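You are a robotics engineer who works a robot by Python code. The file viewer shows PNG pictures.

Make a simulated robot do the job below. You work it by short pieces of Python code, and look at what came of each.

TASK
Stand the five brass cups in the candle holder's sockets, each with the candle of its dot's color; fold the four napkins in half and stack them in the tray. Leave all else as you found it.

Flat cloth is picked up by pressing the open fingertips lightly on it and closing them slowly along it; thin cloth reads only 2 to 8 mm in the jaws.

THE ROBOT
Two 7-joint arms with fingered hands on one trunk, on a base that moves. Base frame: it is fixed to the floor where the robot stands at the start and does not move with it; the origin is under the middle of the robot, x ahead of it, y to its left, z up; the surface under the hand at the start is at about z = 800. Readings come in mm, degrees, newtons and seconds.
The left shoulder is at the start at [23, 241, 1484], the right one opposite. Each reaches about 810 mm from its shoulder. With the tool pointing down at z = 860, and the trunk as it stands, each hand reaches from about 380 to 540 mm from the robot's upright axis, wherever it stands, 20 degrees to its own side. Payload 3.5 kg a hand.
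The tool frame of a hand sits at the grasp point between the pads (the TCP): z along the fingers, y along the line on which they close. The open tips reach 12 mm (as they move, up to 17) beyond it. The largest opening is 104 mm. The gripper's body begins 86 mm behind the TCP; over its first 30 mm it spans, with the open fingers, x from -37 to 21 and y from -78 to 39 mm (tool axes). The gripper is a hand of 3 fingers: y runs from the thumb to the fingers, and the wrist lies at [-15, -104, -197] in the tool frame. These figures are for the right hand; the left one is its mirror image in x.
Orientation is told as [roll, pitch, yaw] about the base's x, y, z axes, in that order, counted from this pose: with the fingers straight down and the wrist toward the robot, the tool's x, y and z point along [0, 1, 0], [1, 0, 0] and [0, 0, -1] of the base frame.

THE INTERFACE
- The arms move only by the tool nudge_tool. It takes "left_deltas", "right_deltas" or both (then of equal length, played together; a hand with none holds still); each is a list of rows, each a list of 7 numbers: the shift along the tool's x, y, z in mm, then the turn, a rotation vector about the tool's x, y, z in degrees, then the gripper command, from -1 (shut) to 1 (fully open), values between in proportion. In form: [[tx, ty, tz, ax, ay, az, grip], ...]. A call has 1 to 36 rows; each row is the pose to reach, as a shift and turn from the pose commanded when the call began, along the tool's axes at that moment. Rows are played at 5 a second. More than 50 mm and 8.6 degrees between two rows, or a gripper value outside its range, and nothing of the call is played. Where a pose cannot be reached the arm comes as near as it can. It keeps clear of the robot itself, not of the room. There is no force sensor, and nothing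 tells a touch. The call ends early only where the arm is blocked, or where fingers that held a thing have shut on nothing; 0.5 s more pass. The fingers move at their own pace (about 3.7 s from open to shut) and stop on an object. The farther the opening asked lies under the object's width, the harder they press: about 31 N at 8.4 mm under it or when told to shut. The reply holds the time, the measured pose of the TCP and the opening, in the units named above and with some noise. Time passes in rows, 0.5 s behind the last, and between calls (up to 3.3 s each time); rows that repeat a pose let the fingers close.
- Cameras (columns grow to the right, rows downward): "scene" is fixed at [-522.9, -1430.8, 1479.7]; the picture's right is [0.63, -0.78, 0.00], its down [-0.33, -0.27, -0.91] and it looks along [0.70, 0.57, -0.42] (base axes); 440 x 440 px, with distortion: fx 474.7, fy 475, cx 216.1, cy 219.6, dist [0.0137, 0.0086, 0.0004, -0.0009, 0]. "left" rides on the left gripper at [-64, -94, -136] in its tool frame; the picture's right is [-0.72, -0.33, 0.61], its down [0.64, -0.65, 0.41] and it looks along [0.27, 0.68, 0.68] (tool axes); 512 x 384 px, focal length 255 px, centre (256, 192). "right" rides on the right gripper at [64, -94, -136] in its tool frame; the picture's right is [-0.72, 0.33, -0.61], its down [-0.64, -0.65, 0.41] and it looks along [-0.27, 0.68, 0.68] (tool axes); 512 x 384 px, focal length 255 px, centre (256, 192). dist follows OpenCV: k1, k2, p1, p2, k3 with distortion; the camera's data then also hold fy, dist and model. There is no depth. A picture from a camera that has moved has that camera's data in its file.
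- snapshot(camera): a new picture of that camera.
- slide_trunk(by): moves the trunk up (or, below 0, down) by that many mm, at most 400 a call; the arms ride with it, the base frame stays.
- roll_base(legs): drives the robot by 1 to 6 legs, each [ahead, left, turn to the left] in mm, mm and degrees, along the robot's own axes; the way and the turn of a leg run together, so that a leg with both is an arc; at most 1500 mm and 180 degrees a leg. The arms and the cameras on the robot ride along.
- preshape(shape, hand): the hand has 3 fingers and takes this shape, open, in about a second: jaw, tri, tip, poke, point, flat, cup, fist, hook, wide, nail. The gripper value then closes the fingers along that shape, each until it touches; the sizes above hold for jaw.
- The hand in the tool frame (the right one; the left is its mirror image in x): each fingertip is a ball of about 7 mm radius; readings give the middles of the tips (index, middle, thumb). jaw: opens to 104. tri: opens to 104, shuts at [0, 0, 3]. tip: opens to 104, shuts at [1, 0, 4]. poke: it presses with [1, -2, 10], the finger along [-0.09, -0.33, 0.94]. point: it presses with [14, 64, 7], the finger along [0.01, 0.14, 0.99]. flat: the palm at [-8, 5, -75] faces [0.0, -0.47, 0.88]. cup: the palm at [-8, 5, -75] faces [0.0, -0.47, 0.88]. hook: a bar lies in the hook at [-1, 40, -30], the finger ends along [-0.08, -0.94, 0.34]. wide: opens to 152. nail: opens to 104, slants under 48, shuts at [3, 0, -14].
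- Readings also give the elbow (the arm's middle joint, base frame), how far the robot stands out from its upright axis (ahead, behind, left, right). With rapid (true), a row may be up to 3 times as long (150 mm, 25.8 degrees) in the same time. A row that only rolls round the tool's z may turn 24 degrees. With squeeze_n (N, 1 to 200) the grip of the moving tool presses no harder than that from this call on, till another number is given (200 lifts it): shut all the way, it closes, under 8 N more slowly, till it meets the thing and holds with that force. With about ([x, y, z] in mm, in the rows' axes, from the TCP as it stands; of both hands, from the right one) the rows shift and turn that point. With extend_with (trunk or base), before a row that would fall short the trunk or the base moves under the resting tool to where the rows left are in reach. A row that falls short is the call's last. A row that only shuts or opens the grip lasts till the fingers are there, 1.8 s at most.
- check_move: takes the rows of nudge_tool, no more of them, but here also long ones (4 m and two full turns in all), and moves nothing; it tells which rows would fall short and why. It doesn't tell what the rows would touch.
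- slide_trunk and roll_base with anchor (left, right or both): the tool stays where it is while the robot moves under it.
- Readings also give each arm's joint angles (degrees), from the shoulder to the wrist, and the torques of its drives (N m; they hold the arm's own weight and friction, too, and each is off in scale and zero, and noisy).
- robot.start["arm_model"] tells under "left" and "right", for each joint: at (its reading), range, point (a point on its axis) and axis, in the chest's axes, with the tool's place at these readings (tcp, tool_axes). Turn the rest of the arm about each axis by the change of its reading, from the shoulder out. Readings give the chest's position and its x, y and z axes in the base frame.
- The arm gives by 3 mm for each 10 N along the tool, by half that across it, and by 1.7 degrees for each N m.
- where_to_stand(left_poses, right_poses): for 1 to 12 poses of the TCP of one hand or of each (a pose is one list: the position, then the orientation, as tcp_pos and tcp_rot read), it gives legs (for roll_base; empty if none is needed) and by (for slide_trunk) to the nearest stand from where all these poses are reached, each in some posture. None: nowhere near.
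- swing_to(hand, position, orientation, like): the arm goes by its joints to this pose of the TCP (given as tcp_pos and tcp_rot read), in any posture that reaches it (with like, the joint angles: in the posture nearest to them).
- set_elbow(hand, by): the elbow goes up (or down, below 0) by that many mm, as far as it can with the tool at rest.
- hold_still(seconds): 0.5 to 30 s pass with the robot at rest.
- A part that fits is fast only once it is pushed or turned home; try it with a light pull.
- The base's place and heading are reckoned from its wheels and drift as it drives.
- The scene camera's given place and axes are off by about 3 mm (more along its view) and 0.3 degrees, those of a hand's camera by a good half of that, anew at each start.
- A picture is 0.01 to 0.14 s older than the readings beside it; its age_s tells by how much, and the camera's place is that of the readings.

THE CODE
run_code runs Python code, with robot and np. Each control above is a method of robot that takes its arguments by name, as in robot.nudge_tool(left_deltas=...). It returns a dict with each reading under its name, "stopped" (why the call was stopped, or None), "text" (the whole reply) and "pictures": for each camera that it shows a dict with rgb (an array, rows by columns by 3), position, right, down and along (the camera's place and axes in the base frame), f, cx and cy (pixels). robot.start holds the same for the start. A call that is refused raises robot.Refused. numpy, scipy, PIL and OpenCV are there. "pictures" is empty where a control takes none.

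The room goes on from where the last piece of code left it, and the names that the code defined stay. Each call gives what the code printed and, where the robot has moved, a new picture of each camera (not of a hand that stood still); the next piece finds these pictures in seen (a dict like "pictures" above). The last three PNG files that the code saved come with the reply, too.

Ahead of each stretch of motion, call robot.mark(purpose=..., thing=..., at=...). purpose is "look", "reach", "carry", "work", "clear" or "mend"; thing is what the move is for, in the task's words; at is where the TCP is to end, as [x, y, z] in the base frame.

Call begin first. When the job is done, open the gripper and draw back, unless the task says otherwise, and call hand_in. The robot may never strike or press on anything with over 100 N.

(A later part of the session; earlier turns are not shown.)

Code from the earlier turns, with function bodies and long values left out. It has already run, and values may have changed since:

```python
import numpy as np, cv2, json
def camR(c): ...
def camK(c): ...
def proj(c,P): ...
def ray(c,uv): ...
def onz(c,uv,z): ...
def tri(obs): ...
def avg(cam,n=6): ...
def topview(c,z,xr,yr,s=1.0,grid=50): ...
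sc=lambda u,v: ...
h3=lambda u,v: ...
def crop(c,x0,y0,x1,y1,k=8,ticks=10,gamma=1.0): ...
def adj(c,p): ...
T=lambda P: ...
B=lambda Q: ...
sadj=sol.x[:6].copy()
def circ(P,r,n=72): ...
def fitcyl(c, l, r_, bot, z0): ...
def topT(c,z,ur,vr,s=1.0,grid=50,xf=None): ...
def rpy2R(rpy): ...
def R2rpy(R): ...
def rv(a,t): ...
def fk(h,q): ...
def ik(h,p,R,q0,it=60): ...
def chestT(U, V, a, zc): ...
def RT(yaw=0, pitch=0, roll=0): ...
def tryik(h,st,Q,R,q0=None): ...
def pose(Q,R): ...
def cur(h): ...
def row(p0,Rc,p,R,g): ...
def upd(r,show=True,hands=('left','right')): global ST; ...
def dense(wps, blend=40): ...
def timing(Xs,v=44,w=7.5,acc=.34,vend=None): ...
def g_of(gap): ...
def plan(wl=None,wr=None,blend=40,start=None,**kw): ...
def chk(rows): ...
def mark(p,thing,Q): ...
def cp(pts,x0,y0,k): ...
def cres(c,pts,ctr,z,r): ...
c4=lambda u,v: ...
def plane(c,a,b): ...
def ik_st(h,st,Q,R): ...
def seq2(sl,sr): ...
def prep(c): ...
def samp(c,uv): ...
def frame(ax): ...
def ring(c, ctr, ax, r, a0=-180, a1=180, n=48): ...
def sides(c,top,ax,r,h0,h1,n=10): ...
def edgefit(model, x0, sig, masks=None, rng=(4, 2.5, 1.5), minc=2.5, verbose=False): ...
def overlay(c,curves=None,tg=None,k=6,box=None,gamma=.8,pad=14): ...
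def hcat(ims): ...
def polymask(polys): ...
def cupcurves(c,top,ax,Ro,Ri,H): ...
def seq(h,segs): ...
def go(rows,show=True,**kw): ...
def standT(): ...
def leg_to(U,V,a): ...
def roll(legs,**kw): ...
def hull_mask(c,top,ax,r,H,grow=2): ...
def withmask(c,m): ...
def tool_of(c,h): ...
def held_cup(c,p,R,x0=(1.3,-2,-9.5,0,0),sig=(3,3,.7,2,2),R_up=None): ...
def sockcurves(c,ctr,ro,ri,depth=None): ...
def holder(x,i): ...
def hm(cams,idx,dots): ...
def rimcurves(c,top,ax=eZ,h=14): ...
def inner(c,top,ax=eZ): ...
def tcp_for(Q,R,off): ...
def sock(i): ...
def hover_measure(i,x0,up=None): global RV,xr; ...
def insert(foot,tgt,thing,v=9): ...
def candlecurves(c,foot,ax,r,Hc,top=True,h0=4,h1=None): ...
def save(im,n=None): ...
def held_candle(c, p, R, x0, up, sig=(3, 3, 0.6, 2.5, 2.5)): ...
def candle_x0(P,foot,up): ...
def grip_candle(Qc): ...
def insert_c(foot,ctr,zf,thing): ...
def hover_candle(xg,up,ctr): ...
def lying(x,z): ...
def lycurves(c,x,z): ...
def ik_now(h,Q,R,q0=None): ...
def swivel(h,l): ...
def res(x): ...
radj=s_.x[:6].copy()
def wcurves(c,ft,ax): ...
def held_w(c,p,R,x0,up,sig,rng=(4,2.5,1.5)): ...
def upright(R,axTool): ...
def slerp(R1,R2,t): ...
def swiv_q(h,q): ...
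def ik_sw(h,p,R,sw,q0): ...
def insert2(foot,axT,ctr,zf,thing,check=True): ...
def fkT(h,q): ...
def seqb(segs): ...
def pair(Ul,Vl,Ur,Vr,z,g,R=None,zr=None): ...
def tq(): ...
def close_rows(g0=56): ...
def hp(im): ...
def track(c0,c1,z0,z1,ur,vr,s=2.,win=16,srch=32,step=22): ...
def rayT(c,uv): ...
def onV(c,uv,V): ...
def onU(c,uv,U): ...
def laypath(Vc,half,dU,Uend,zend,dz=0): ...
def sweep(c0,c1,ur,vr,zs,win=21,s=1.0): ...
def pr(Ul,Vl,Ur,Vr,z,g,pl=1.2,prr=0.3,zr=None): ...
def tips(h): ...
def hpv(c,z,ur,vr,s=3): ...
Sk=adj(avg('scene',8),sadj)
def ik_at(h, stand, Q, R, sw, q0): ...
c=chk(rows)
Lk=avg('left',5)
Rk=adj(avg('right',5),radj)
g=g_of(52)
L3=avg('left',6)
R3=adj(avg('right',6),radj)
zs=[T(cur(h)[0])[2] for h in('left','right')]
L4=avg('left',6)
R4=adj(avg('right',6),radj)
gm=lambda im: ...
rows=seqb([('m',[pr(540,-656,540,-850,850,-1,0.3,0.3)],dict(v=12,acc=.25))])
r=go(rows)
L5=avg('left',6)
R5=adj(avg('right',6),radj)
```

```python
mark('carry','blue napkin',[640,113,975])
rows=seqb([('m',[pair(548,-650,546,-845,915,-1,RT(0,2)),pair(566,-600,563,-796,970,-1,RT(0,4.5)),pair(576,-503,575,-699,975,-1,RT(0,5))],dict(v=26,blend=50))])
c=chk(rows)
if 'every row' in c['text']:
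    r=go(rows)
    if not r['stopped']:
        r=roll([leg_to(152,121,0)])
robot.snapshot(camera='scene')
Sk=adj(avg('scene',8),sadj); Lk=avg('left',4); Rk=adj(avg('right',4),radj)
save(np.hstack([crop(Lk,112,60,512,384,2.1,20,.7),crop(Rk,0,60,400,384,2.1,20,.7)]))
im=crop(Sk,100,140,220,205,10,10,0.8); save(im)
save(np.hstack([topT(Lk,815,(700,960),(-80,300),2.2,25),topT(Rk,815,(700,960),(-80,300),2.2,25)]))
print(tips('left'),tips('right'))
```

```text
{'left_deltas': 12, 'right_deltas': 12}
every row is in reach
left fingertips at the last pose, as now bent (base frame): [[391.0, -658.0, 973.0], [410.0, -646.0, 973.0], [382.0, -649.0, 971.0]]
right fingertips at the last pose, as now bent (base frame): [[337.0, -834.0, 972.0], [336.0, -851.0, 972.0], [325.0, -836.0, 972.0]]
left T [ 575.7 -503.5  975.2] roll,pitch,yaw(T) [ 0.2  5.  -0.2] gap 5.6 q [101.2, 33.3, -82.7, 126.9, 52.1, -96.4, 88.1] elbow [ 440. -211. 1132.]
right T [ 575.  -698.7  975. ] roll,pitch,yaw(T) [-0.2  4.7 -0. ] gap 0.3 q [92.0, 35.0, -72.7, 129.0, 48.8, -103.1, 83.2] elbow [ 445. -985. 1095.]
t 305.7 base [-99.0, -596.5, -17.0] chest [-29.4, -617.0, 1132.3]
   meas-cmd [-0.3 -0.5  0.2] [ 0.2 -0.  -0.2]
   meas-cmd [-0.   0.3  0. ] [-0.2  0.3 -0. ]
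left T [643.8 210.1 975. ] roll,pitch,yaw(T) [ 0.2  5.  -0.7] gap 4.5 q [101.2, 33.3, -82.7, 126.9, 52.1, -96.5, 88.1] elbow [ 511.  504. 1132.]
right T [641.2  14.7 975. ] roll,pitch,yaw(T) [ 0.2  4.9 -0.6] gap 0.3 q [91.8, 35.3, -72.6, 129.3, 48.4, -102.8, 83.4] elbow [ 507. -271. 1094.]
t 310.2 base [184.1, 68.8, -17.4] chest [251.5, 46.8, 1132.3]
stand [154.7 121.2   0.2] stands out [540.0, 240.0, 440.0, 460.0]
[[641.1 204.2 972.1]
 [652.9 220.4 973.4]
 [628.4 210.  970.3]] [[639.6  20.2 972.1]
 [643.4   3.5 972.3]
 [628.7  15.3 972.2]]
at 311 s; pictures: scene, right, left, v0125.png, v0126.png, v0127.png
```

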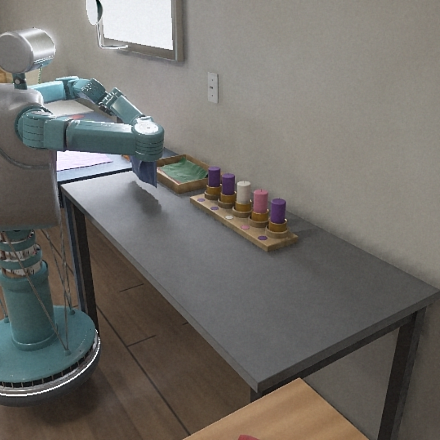

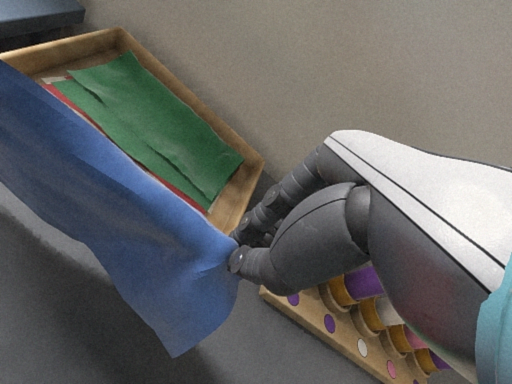

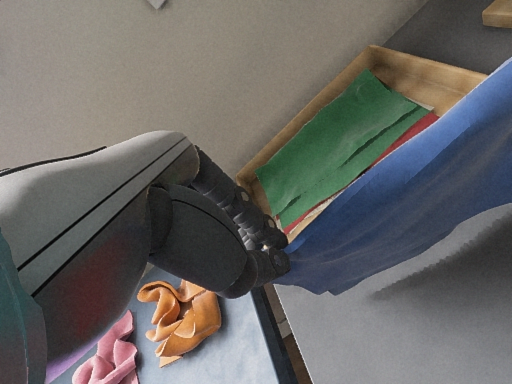

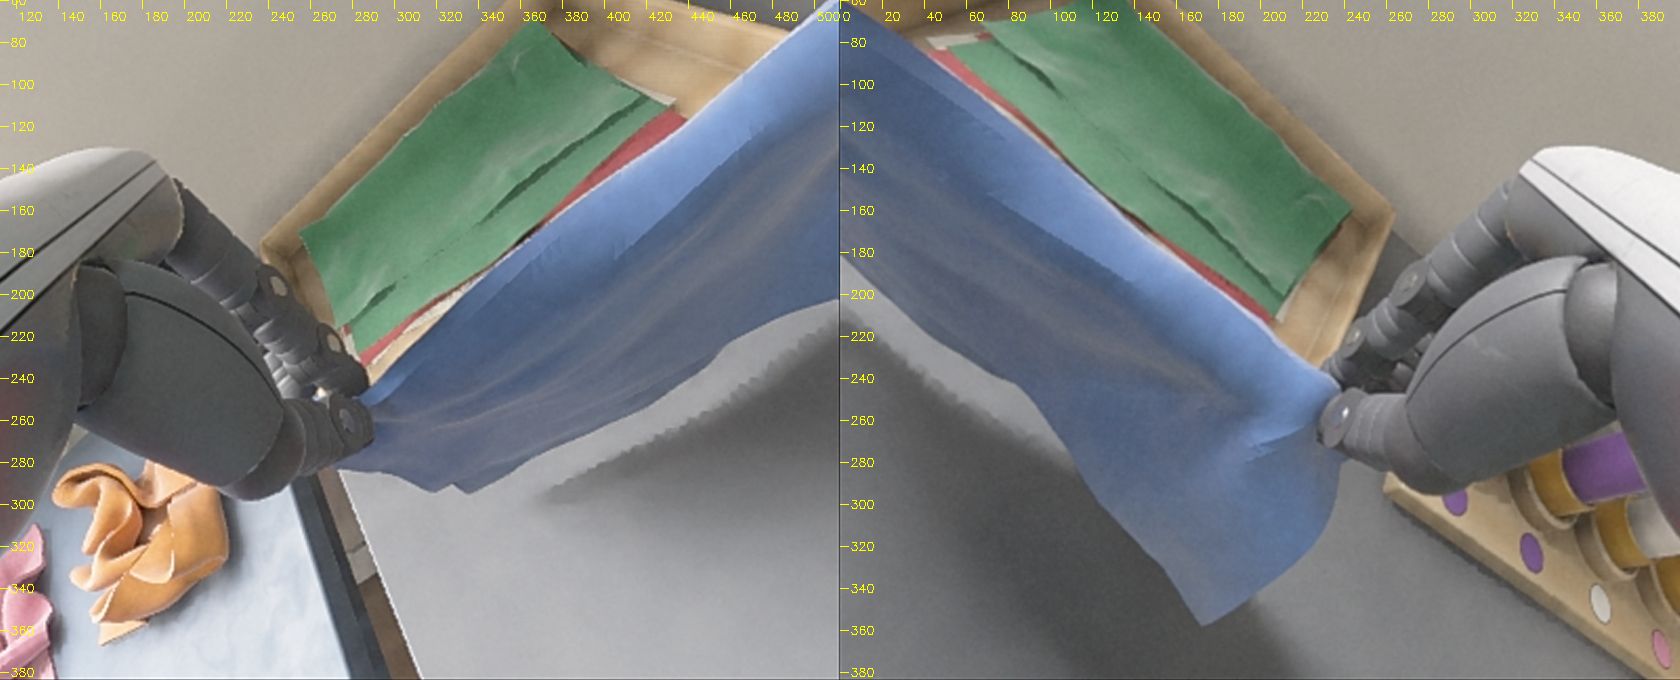

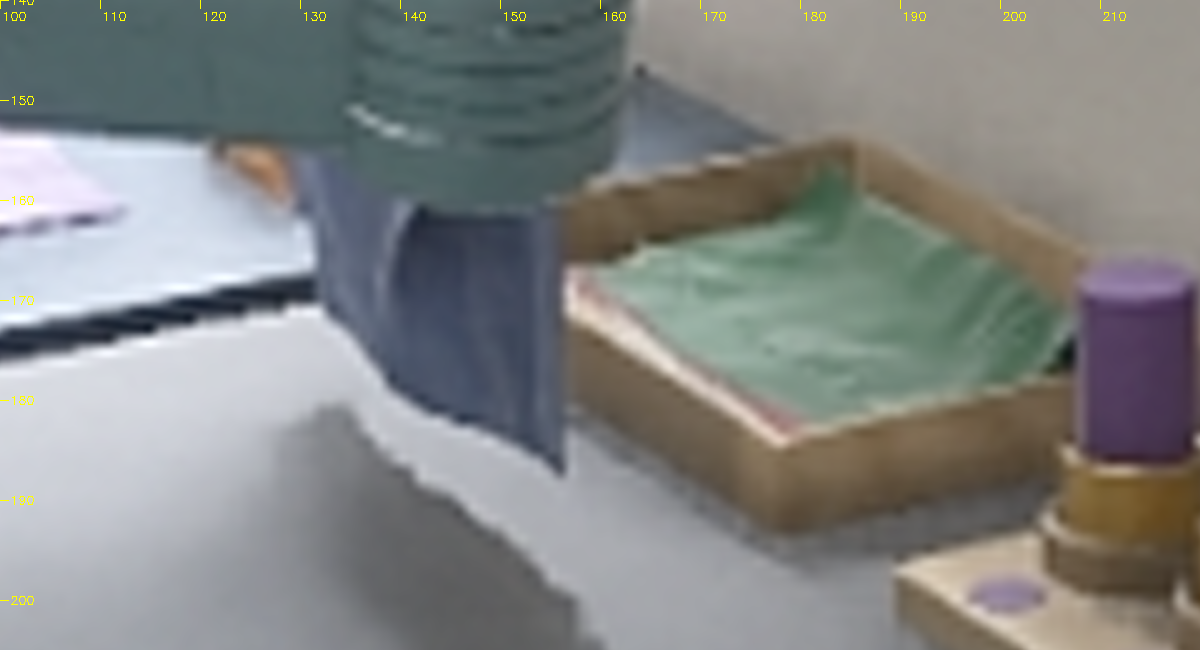

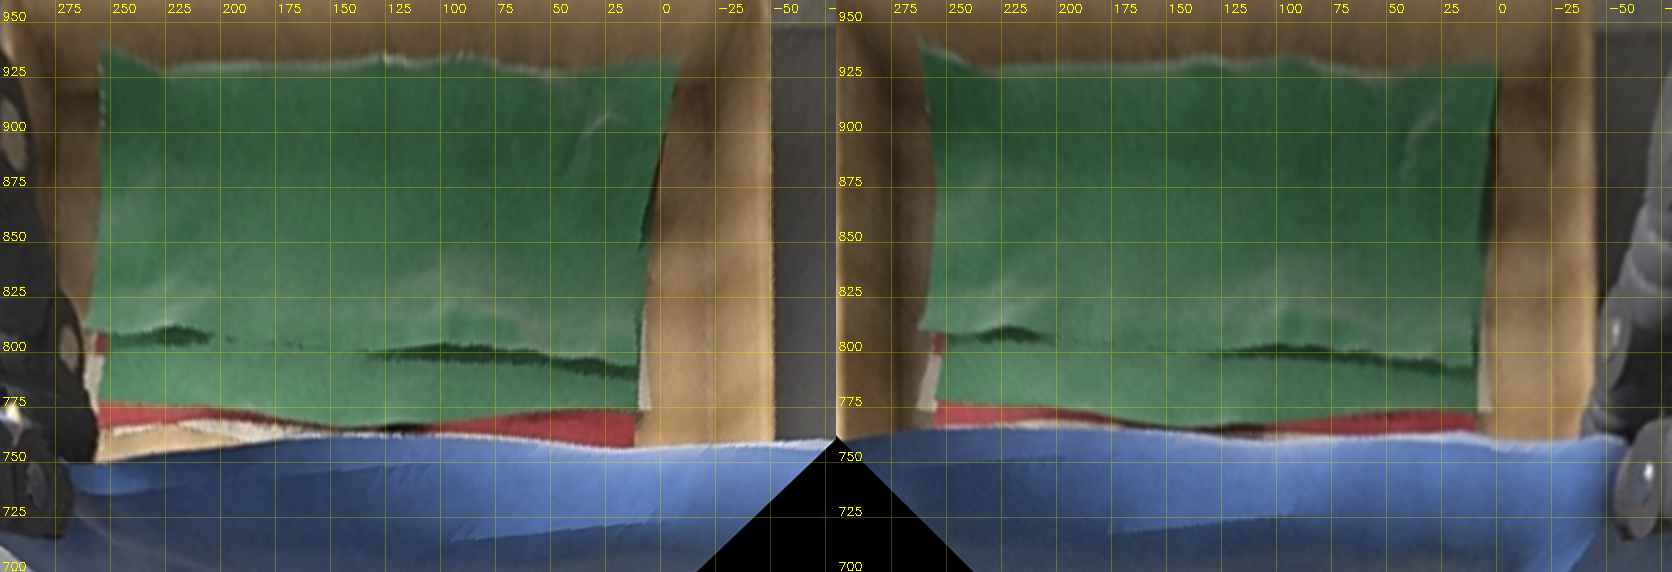

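```python
for a,b,c in[((138,169),Rk,(173,358)),((130,162),Lk,(318,294)),((131.5,169),Lk,(336,294))]:
    P,e=tri([(Sk,a),(b,c)]); print(T(P).round(),np.round(e,1).tolist())
for V in(-20,-10,0): print(V,onV(Sk,(156,187),V).round())
Z,C=sweep(Lk,Rk,(790,930),(-10,270),np.arange(800,860,1.),19)
print('   ',np.arange(270,-10,-15)-8)
for i in range(10,140,10): print(930-i,np.where(C[i,8::15]>.55,Z[i,8::15]-800,-1).astype(int))
save(np.hstack([crop(Lk,250,230,400,320,6,10,.7),crop(Sk,120,150,170,195,12,5,.7)]))
```

```text
[582.  -2. 914.] [[-1.4, 0.6], [6.3, -6.9]]
[651. 234. 862.] [[-1.1, 0.5], [-1.8, -5.0]]
[652. 226. 835.] [[-1.0, 0.4], [-1.6, -4.3]]
-20 [646. -20. 839.]
-10 [651. -10. 834.]
0 [655.   0. 830.]
    [262 247 232 217 202 187 172 157 142 127 112  97  82  67  52  37  22   7  -8]
920 [54 58 37 27 19 28 28 28 28 34 33 34 34 31 26 23 47 48 48]
910 [55 50 56 27 23 35 34 23 36 37 37 31 35 34 33 51 51 51 51]
900 [-1 56 56 30 30 31 38 31 32 41 44 33 42 41 33 27 26 58 32]
890 [-1 36 39 37 53 38 46 43 39 45 45 35 38 44 35 29 29 40 19]
880 [16  7 18 15 57 57 51 51 46 43 47 23 45 45 26 30 33 17 12]
870 [22  8 16 15 52 52 59 53 53 51 54  5 52 52 25 25 32 15 12]
860 [14 17 22 12 59 59 59 59 -1 58  0 13 59 59 28 28 24 13 10]
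850 [10 17 13 16  1 13 -1  6  6 10  4  8 16  8 19 -1 21 14 16]
840 [14  8 11 12  8  5 -1  8 10  8  9 12  9  0  5 -1  6 10 16]
830 [ 8  5 11 11 12  5  9  7  9  8 11 12 12  9  5 10  6 15 12]
820 [11 10 17 18 15 12 16  8 10  1  9 15 16 15  5  2 13 11  8]
810 [ 4 13 21 21 22  8 20 15  8 11 14 14 12 17 15 13  4 10  7]
800 [ 7 12 22  6 32  0 13 14  9 13 24 23 23  3 20 19 15 10 16]
at 311 s; pictures: v0128.png
```

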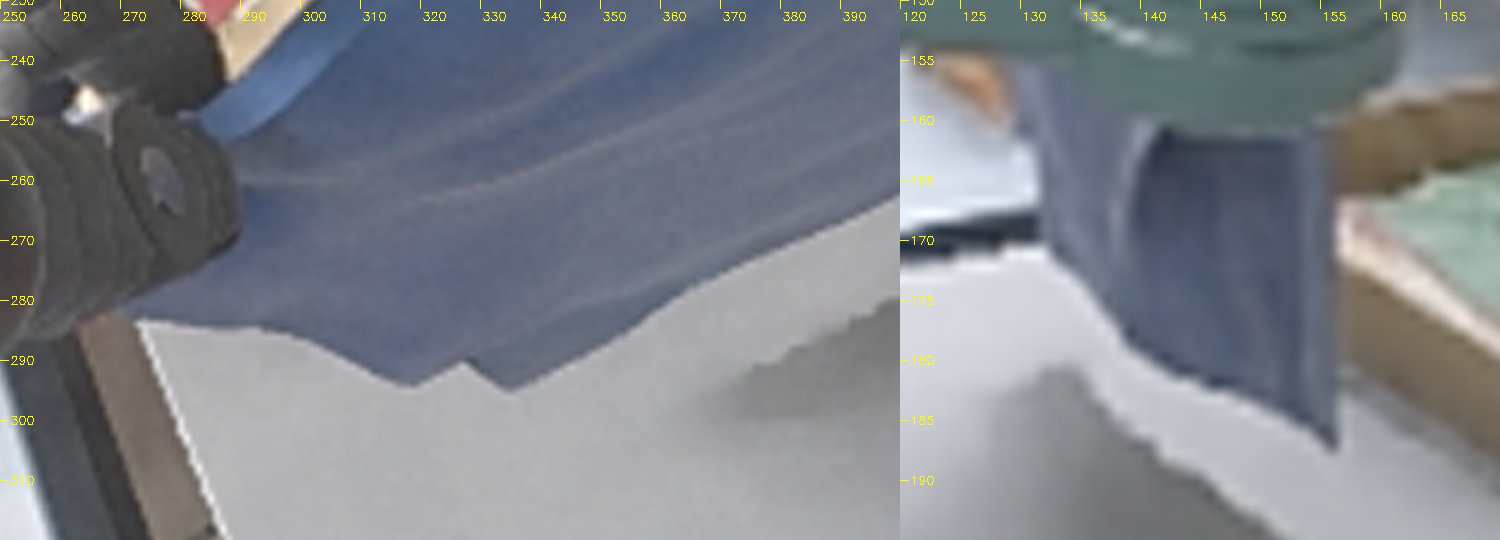

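```python
rows=seqb([('m',laypath(131,98,0,883,847,12),dict(v=19))]); print(len(rows['left_deltas']))
mark('carry','blue napkin',[883,131,847])
r=go(rows); print(tips('left'),tips('right'))
Lk=avg('left',4); Rk=adj(avg('right',4),radj); Sk=adj(avg('scene',8),sadj)
save(gm(np.hstack([topT(Lk,820,(740,960),(-60,320),2.2,50),topT(Rk,820,(740,960),(-60,320),2.2,50)])))
save(crop(Sk,130,130,230,200,10,10,0.8))
```

```text
18
left T [883.  228.6 847. ] roll,pitch,yaw(T) [-0.2 14.8 -0.1] gap 3.6 q [87.6, 18.9, -90.0, 67.4, 31.6, -52.6, 69.6] elbow [ 531.  433. 1059.]
right T [883.3  32.9 847.3] roll,pitch,yaw(T) [-0.1 15.   0.1] gap 0.3 q [82.8, 16.0, -81.0, 65.9, 26.5, -56.4, 65.3] elbow [ 530. -175. 1038.]
t 314.5 base [184.1, 68.9, -17.4] chest [251.6, 47.0, 1132.2]
   meas-cmd [ 0.  -0.4  0. ] [-0.2  0.2 -0.2]
   meas-cmd [ 0.3 -0.1  0.3] [-0.1 -0.   0.1]
[[880.9 222.7 843.8]
 [891.6 239.2 845.8]
 [869.8 228.7 840.7]] [[882.2  38.4 844.1]
 [886.1  21.8 845.1]
 [871.5  33.4 842.4]]
at 315 s; pictures: scene, right, left, v0129.png, v0130.png
```

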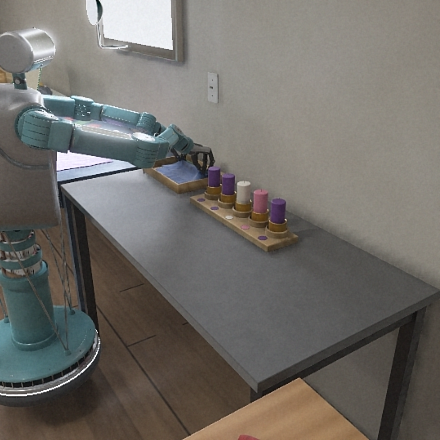

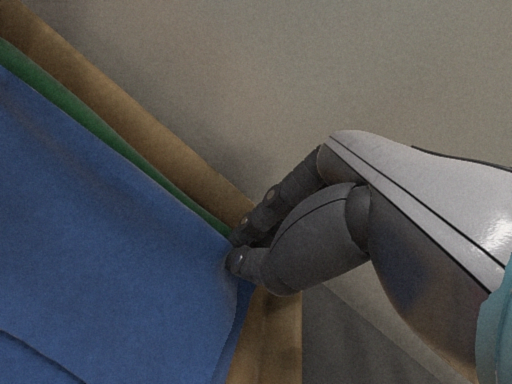

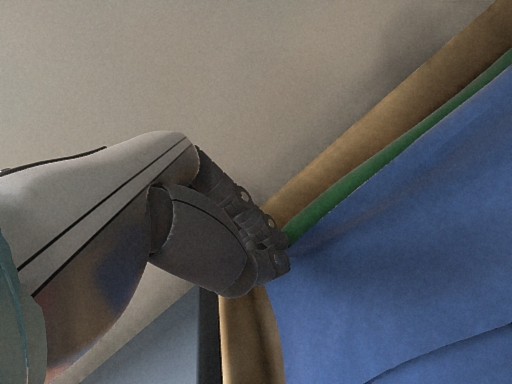

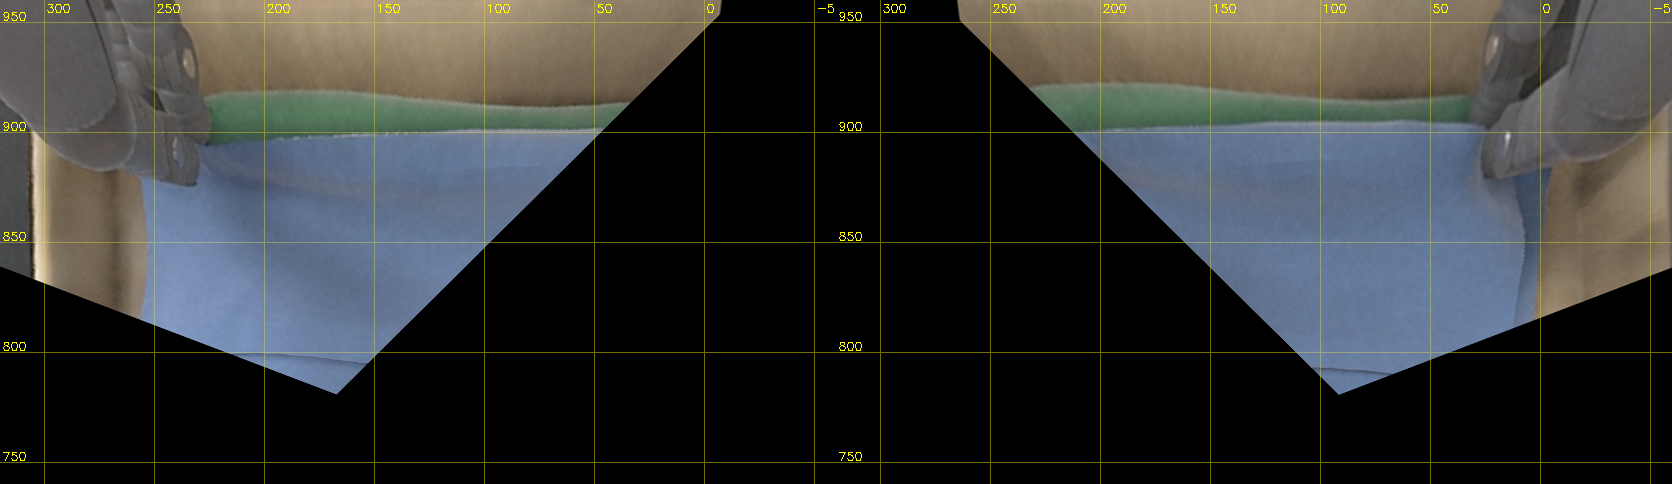

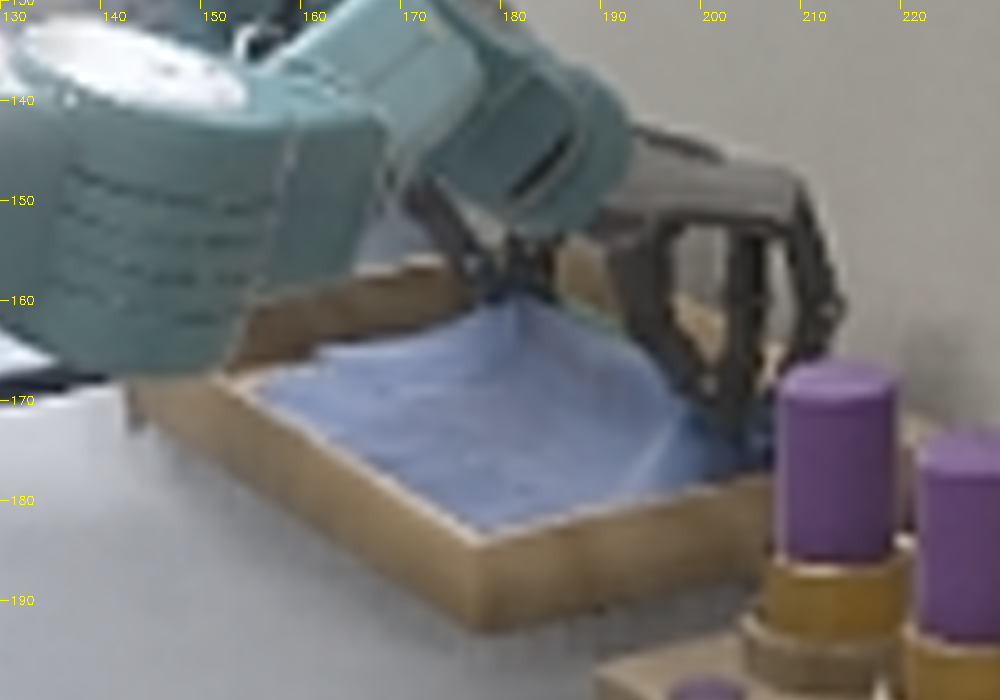

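```python
mark('clear','blue napkin',[775,131,925])
g1=g_of(28)
rows=seqb([('g',g1),
           ('m',[pair(884,229,884,33,878,g1,RT(0,14)),pair(850,229,850,33,920,g1,RT(0,10)),pair(775,229,775,33,925,g1,RT(0,3))],dict(v=32,blend=30))])
r=go(rows)
Lk=avg('left',10); Rk=adj(avg('right',10),radj); Sk=adj(avg('scene',8),sadj)
save(gm(np.hstack([topT(Lk,817,(700,950),(-60,320),2.2,25),topT(Rk,817,(700,950),(-60,320),2.2,25)])))
save(crop(Sk,130,130,230,200,10,10,0.8))
```

```text
left T [775.  229.4 924.9] roll,pitch,yaw(T) [ 0.   3.1 -0. ] gap 27.9 q [97.4, 29.7, -87.1, 95.9, 49.4, -75.7, 70.2] elbow [ 520.  487. 1111.]
right T [775.3  33.3 924.8] roll,pitch,yaw(T) [0.  3.1 0.1] gap 27.7 q [90.5, 25.9, -77.9, 94.4, 44.1, -81.7, 67.0] elbow [ 526. -226. 1082.]
t 317.6 base [184.1, 68.9, -17.4] chest [251.7, 47.0, 1132.2]
   meas-cmd [ 0.   0.4 -0.1] [-0.  -0.1  0. ]
   meas-cmd [ 0.3  0.3 -0.2] [ 0.  -0.1  0.1]
at 318 s; pictures: scene, right, left, v0131.png, v0132.png
```

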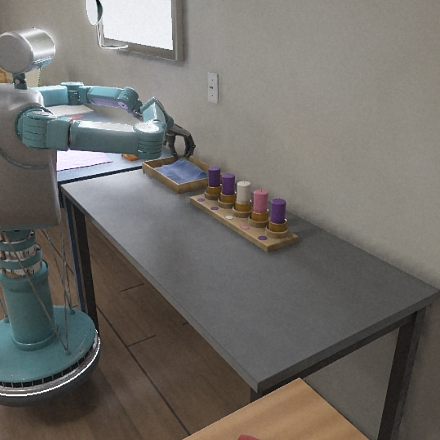

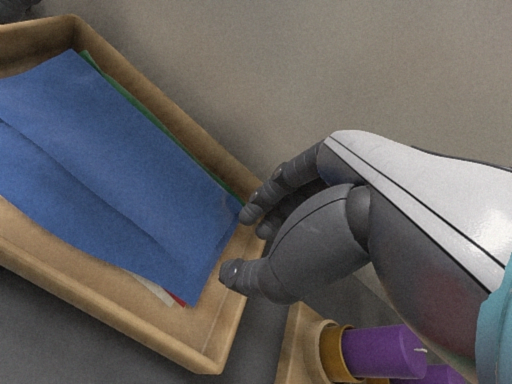

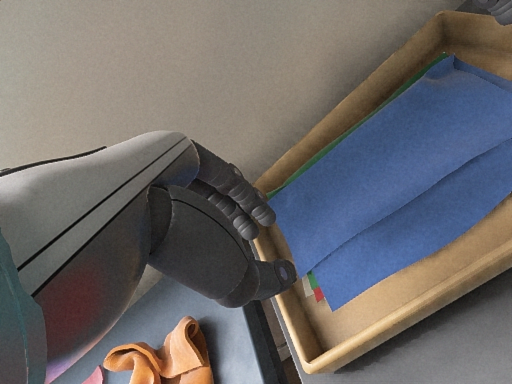

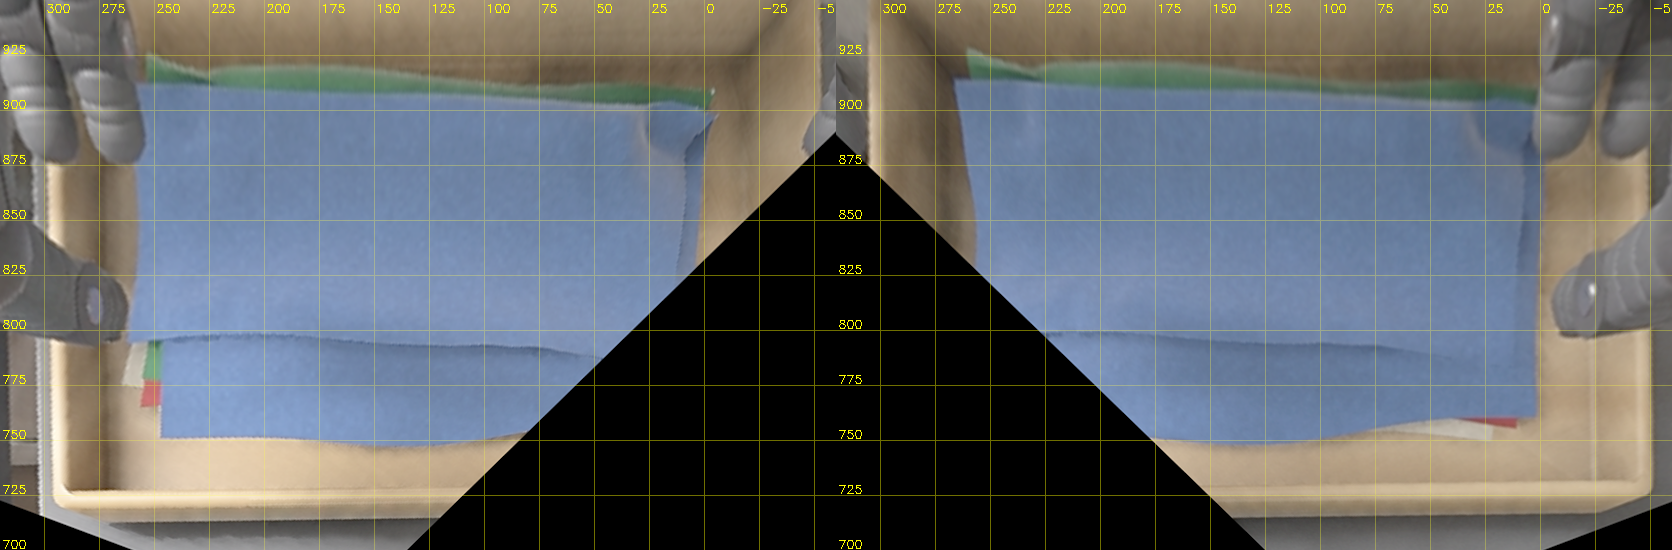

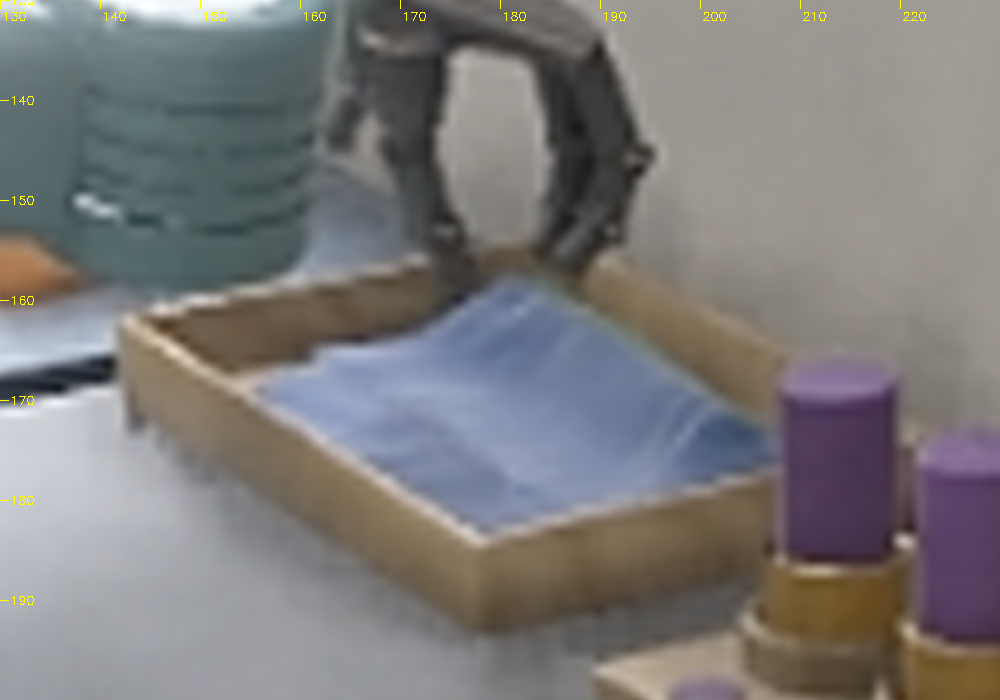

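```python
Z,C=sweep(Lk,Rk,(750,920),(0,270),np.arange(800,860,1.),21)
print('   ',np.arange(270,0,-15)-8)
for i in range(10,170,10): print(920-i,np.where(C[i,8::15]>.45,Z[i,8::15]-800,-1).astype(int))
save(np.hstack([crop(Lk,270,230,390,330,7,10,.6),crop(Rk,130,215,250,315,7,10,.6)]))
for uv,V in[((161.3,164.7),251),((182,157.5),245)]: print(onV(Sk,uv,V).round())
```

```text
[262 247 232 217 202 187 172 157 142 127 112  97  82  67  52  37  22   7]
910 [-1 18 44 43 55 17 40 39 38 44 56 56 56 56 57 23 19 10]
900 [51 35 59 58 59 26 58 59 59 59 59 12 42 42  9 33 24 11]
890 [36 39 27 27 59 36 59 59 24 24 23 22 52 52 19 19 24 11]
880 [42 42 26 27 23 46 34 34 34 34 33 32 59 30 29 22 19 11]
870 [11 42 45 29 21 55 55 44 44 44 43 43 42 40 39 21 18 12]
860 [12 17 44 21 14 12 11 10 54 54 53 53 51 50 14 25 18 12]
850 [16 16 14 10 12  9  9  7  9  8  7  8  9 12 14 12 17 11]
840 [13 16 12 10 12  9  9  8  9  8  7  6  5  8  8 12 15 -1]
830 [-1 -1 25 12  9 10 10  9  5  8  7  7  6  9  9  9  2 -1]
820 [-1 -1 -1 13 11 12 11 11 10  9  9  8  6  9  6 -1 -1 -1]
810 [-1 -1 -1 14 19  4  3  0 11 10  9  9  8  7  4 -1 -1 -1]
800 [-1 -1 -1 -1  8  4  0  2  2  7 16  9  0  1 20 -1 -1 -1]
790 [-1 -1 -1 -1 -1 11  7  5  3  2  1  1  0  0 -1 -1 -1 -1]
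780 [-1 -1 31 -1 -1 45  8 25 23 21 21 21 20 -1 -1 -1 -1 -1]
770 [-1 -1 -1 -1 -1 -1 15  8 43 42 41 40 40 -1 -1 -1 -1 -1]
760 [-1 -1 -1 -1 -1 -1 -1  5  9  0  0  0 -1 -1 56 -1 -1 -1]
[806. 251. 820.]
[906. 245. 836.]
at 318 s; pictures: v0133.png
```

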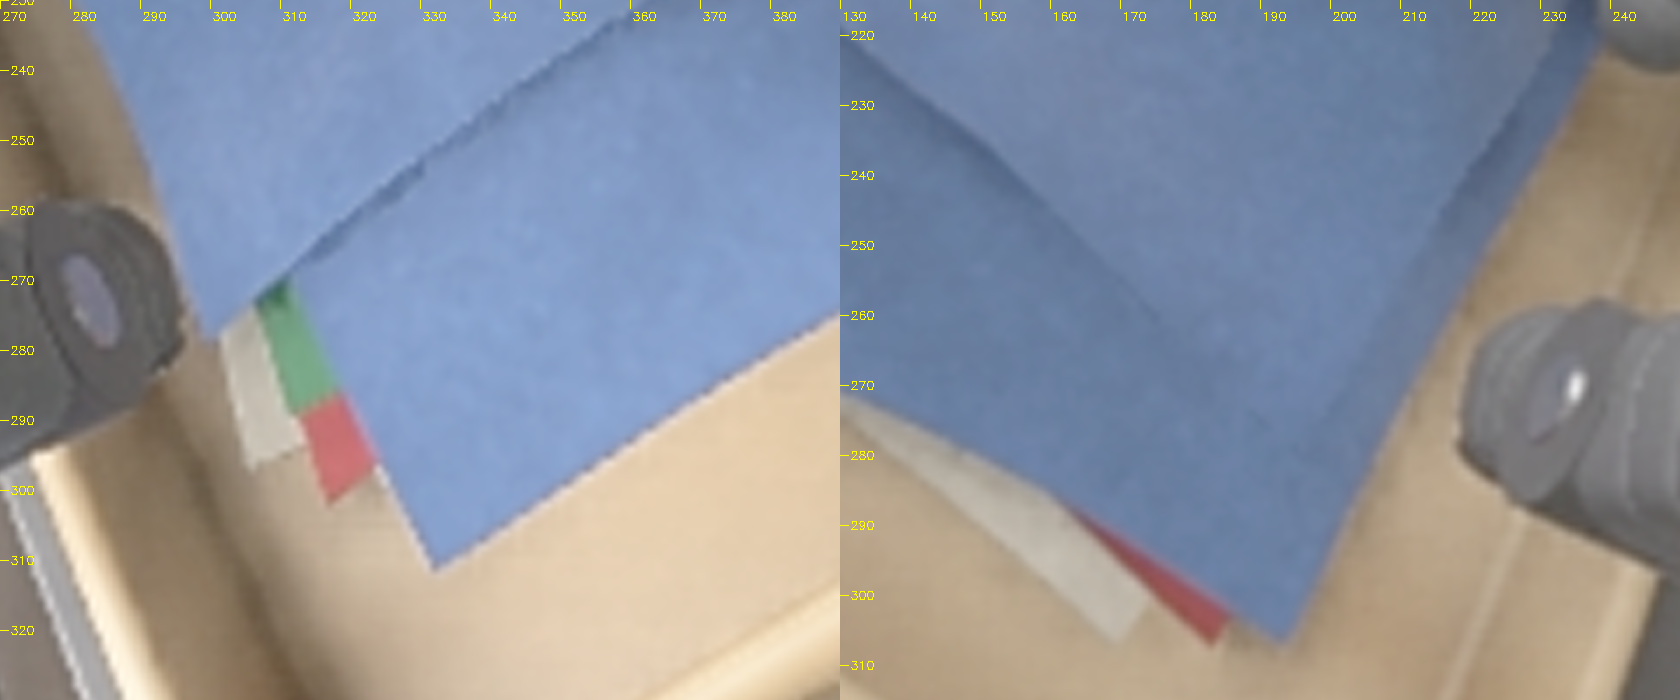

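```python
mark('mend','blue napkin',[824,150,827])
R3_=RT(0,3)
rows=seqb([('m',[pair(824,236,820,58,862,-1,R3_),pair(826,237,822,58,827,-1,R3_,zr=825)],dict(v=18,vend=.2,blend=25))])
for k in rows:
    for x in rows[k]: x[6]=-1.0
r=go(rows,squeeze_n=20); print(tips('left'),tips('right'))
La=avg('left',8); Ra=adj(avg('right',8),radj)
save(gm(np.hstack([topT(La,812,(730,900),(110,290),4.5,10),topT(Ra,812,(730,900),(-10,170),4.5,10)])))
```

```text
left T [826.3 236.8 826.9] roll,pitch,yaw(T) [ 0.   3.1 -0.1] gap 0.0 q [88.3, 23.4, -90.6, 76.3, 43.3, -60.6, 65.7] elbow [ 525.  456. 1064.]
right T [822.1  58.1 825.1] roll,pitch,yaw(T) [-0.1  3.1  0.1] gap 0.0 q [83.2, 15.8, -82.6, 72.7, 37.0, -66.7, 64.9] elbow [ 531. -173. 1039.]
t 320.3 base [184.1, 68.9, -17.4] chest [251.8, 47.0, 1132.0]
   meas-cmd [ 0.3 -0.2 -0.1] [-0.  -0.1 -0.1]
   meas-cmd [0.1 0.1 0.1] [-0.1 -0.1  0.1]
[[829.7 229.4 822.9]
 [828.1 247.6 823.9]
 [819.6 236.8 824.5]] [[828.4  64.  820.9]
 [825.3  47.7 821.3]
 [817.8  57.9 822. ]]
at 320 s; pictures: scene, right, left, v0134.png
```

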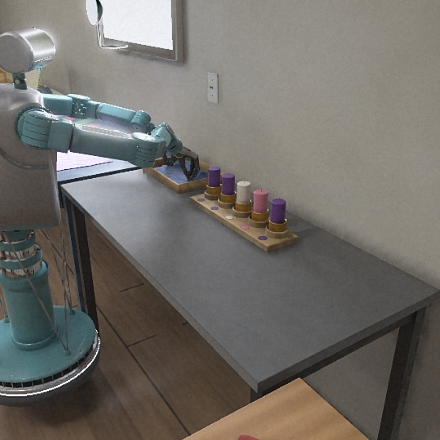

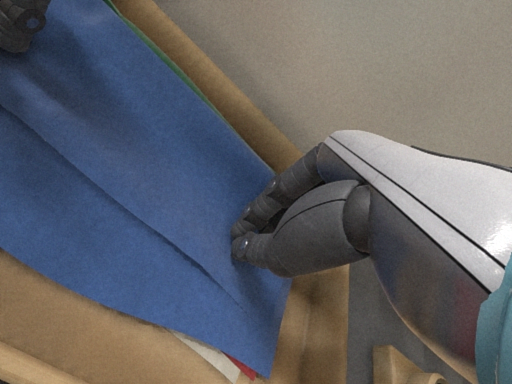

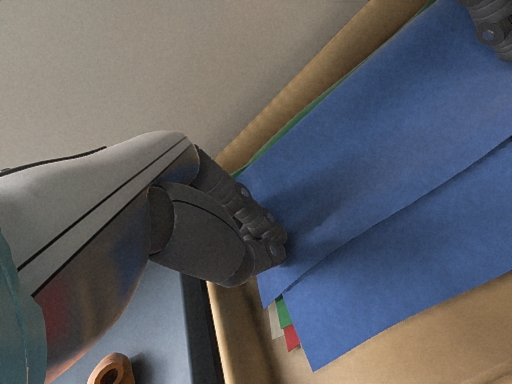

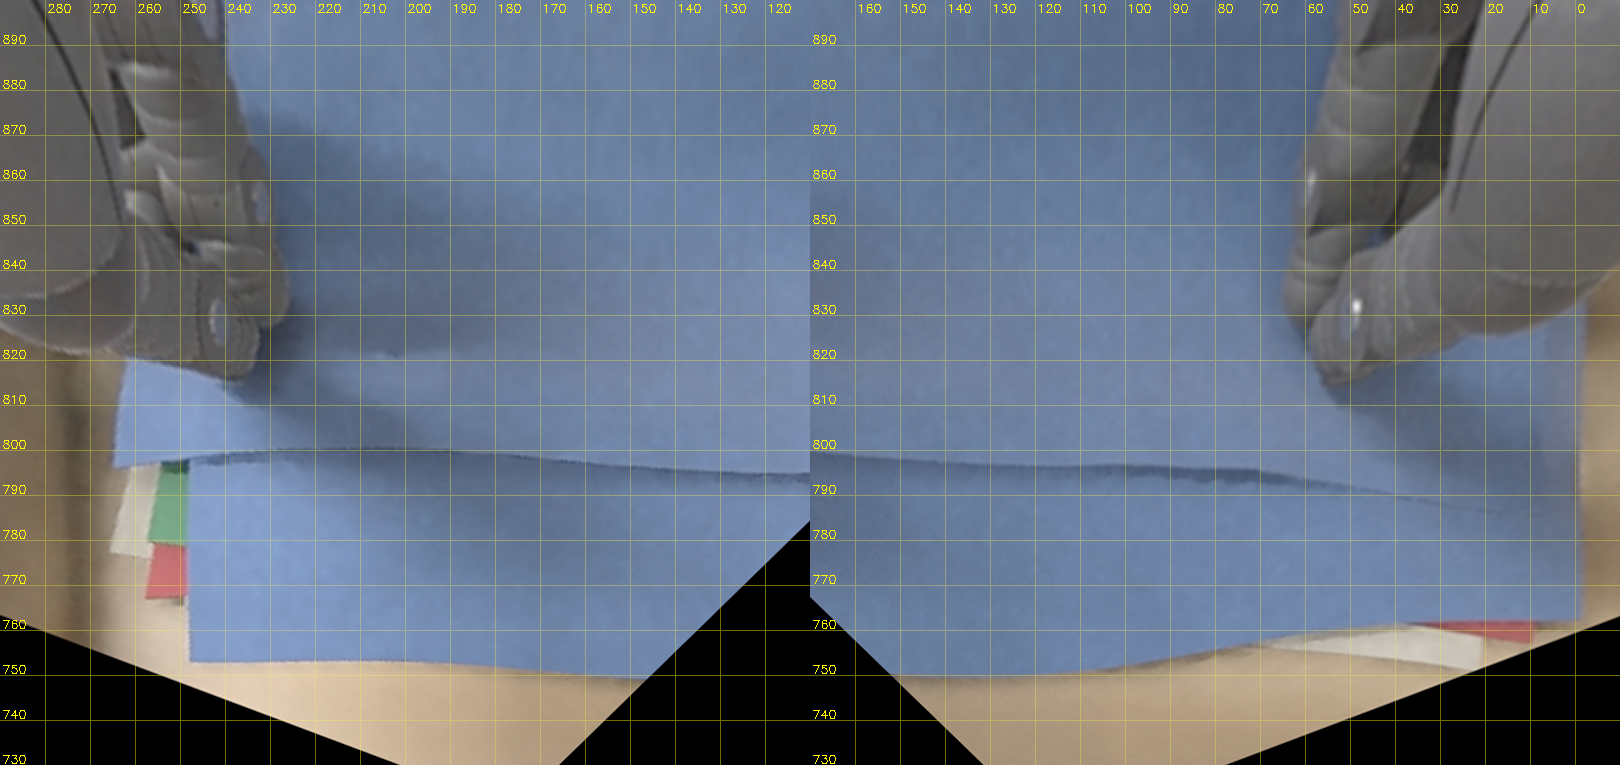

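```python
Z,C=sweep(La,Ra,(780,880),(90,210),np.arange(800,840,.5),21)
for i in range(10,100,10): print(880-i,np.where(C[i,10::15]>.45,Z[i,10::15]-800,-1).round().astype(int))
rows=seqb([('m',[pair(817,236,816,58,825,-1,R3_,zr=823)],dict(v=4,acc=.5))])
r=go(rows); print(tips('left'),tips('right'))
Lb=avg('left',8); Rb=adj(avg('right',8),radj)
save(gm(np.hstack([topT(Lb,812,(730,900),(110,290),4.5,10),topT(Rb,812,(730,900),(-10,170),4.5,10)])))
```

```text
870 [ 0  0 12 29 30 30 31 34]
860 [16 12 12 11 11 30 18 38]
850 [22 12 16 10  8 -1  5 40]
840 [ 7  8 16 10 -1  7  4 -1]
830 [20 21 38 -1  5 -1  6  6]
820 [20 34 36 11 12 11  8  8]
810 [28 36 14 13 10  9 10  7]
800 [30 40 34 32 29 28 26 -1]
790 [38 40  6 39 38 38 36 -1]
left T [817.3 235.8 825.2] roll,pitch,yaw(T) [ 0.   3.1 -0.1] gap 0.0 q [87.9, 24.4, -90.6, 79.1, 42.2, -61.8, 67.4] elbow [ 523.  461. 1062.]
right T [816.3  58.7 823.2] roll,pitch,yaw(T) [-0.1  3.1  0.1] gap 0.0 q [82.7, 16.4, -82.7, 74.5, 36.3, -67.4, 65.8] elbow [ 529. -176. 1037.]
t 321.7 base [184.1, 68.9, -17.4] chest [251.7, 47.0, 1132.0]
   meas-cmd [ 0.3 -0.2  0.2] [-0.  -0.1 -0.1]
   meas-cmd [0.3 0.7 0.2] [-0.1 -0.1  0.1]
[[820.7 228.3 821.2]
 [819.1 246.6 822.2]
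 [810.6 235.8 822.8]] [[816.7  67.3 823. ]
 [813.7  48.2 821.1]
 [825.   57.9 824.3]]
at 322 s; pictures: scene, right, left, v0135.png
```

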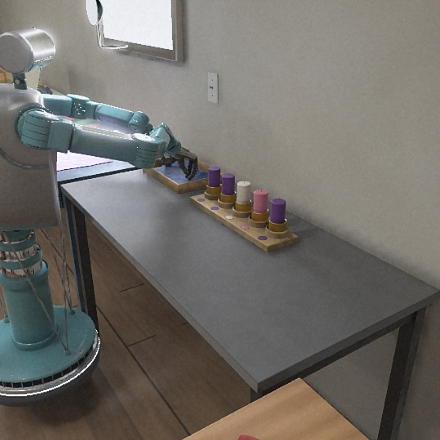

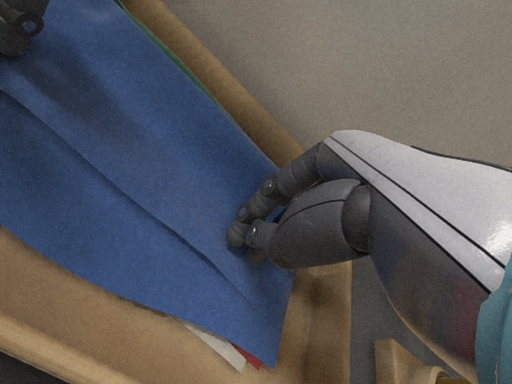

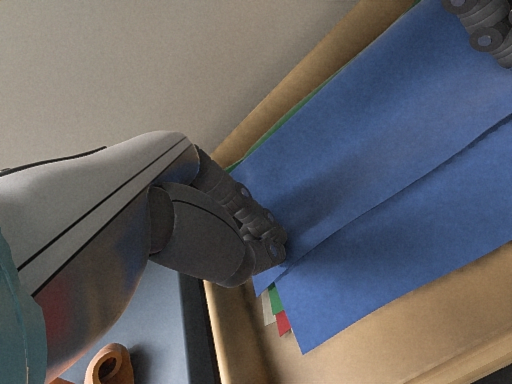

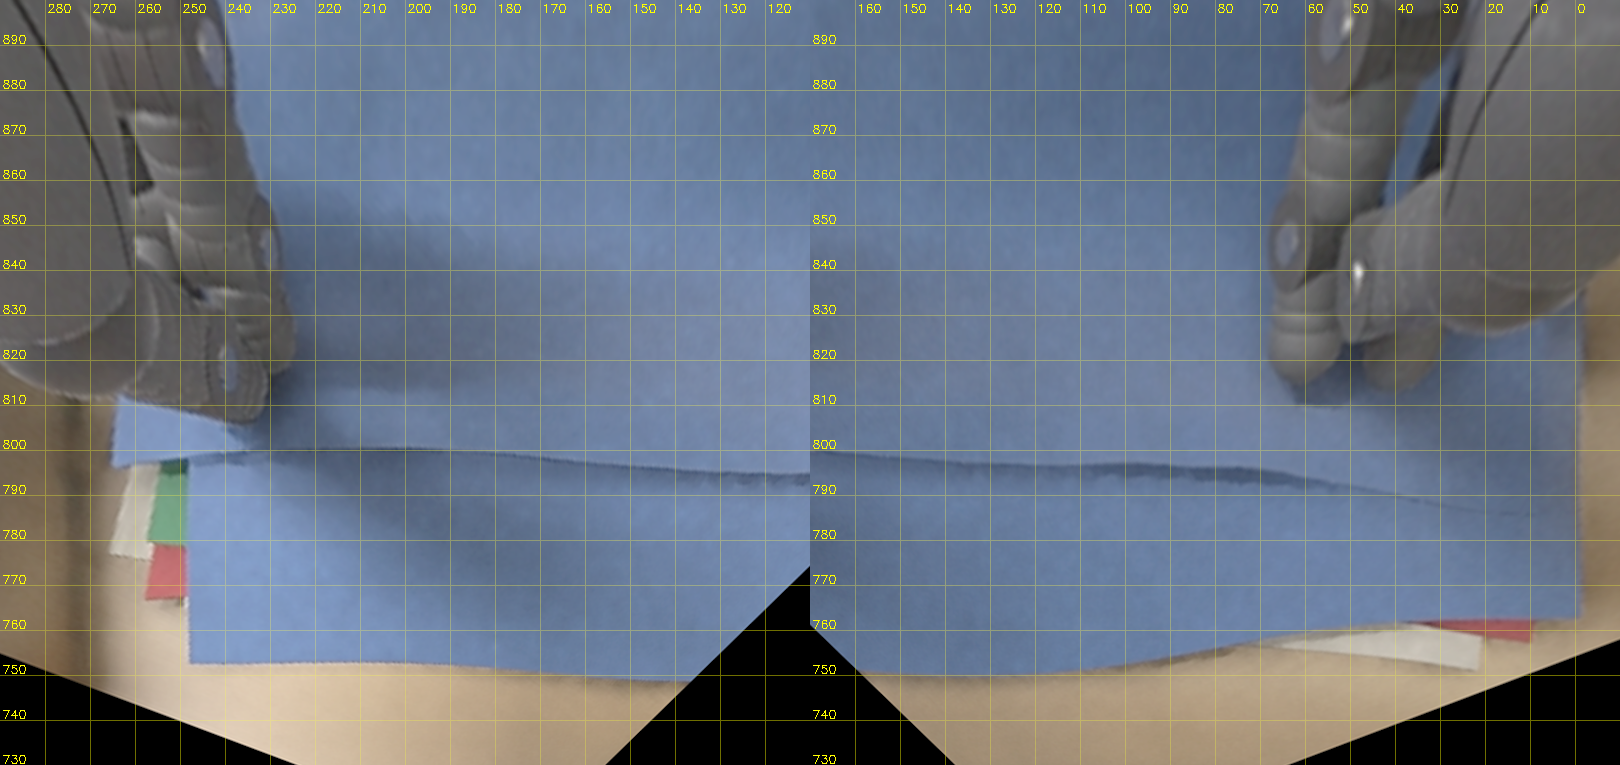

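```python
rows=seqb([('m',[pair(817,236,816,58,820.5,-1,R3_,zr=817.5),pair(811,235.5,812,58,820.5,-1,R3_,zr=817.5)],dict(v=3,acc=.6,blend=1.5))]); print(len(rows['left_deltas']))
r=go(rows); print(tips('left'),tips('right'))
Lb=avg('left',8); Rb=adj(avg('right',8),radj)
save(gm(np.hstack([topT(Lb,812,(730,900),(110,290),4.5,10),topT(Rb,812,(730,900),(-10,170),4.5,10)])))
```

```text
6
left T [811.2 235.4 821.1] roll,pitch,yaw(T) [ 0.   3.2 -0.1] gap 0.0 q [87.2, 25.0, -90.7, 80.8, 41.1, -62.2, 68.6] elbow [ 521.  464. 1059.]
right T [812.5  58.8 818.2] roll,pitch,yaw(T) [0.  3.2 0.2] gap 0.0 q [82.0, 16.7, -82.8, 75.3, 35.5, -67.4, 66.5] elbow [ 527. -178. 1034.]
t 323.2 base [184.1, 68.9, -17.4] chest [251.5, 47.1, 1132.1]
   meas-cmd [ 0.2 -0.1  0.6] [-0.  -0.2 -0.1]
   meas-cmd [0.5 0.8 0.7] [ 0.  -0.2  0.2]
[[813.3 230.1 817.3]
 [809.1 246.9 818.3]
 [807.2 237.3 818.2]] [[811.4  64.5 817.4]
 [805.5  47.3 819.2]
 [822.6  57.7 821.5]]
at 323 s; pictures: scene, right, left, v0136.png
```

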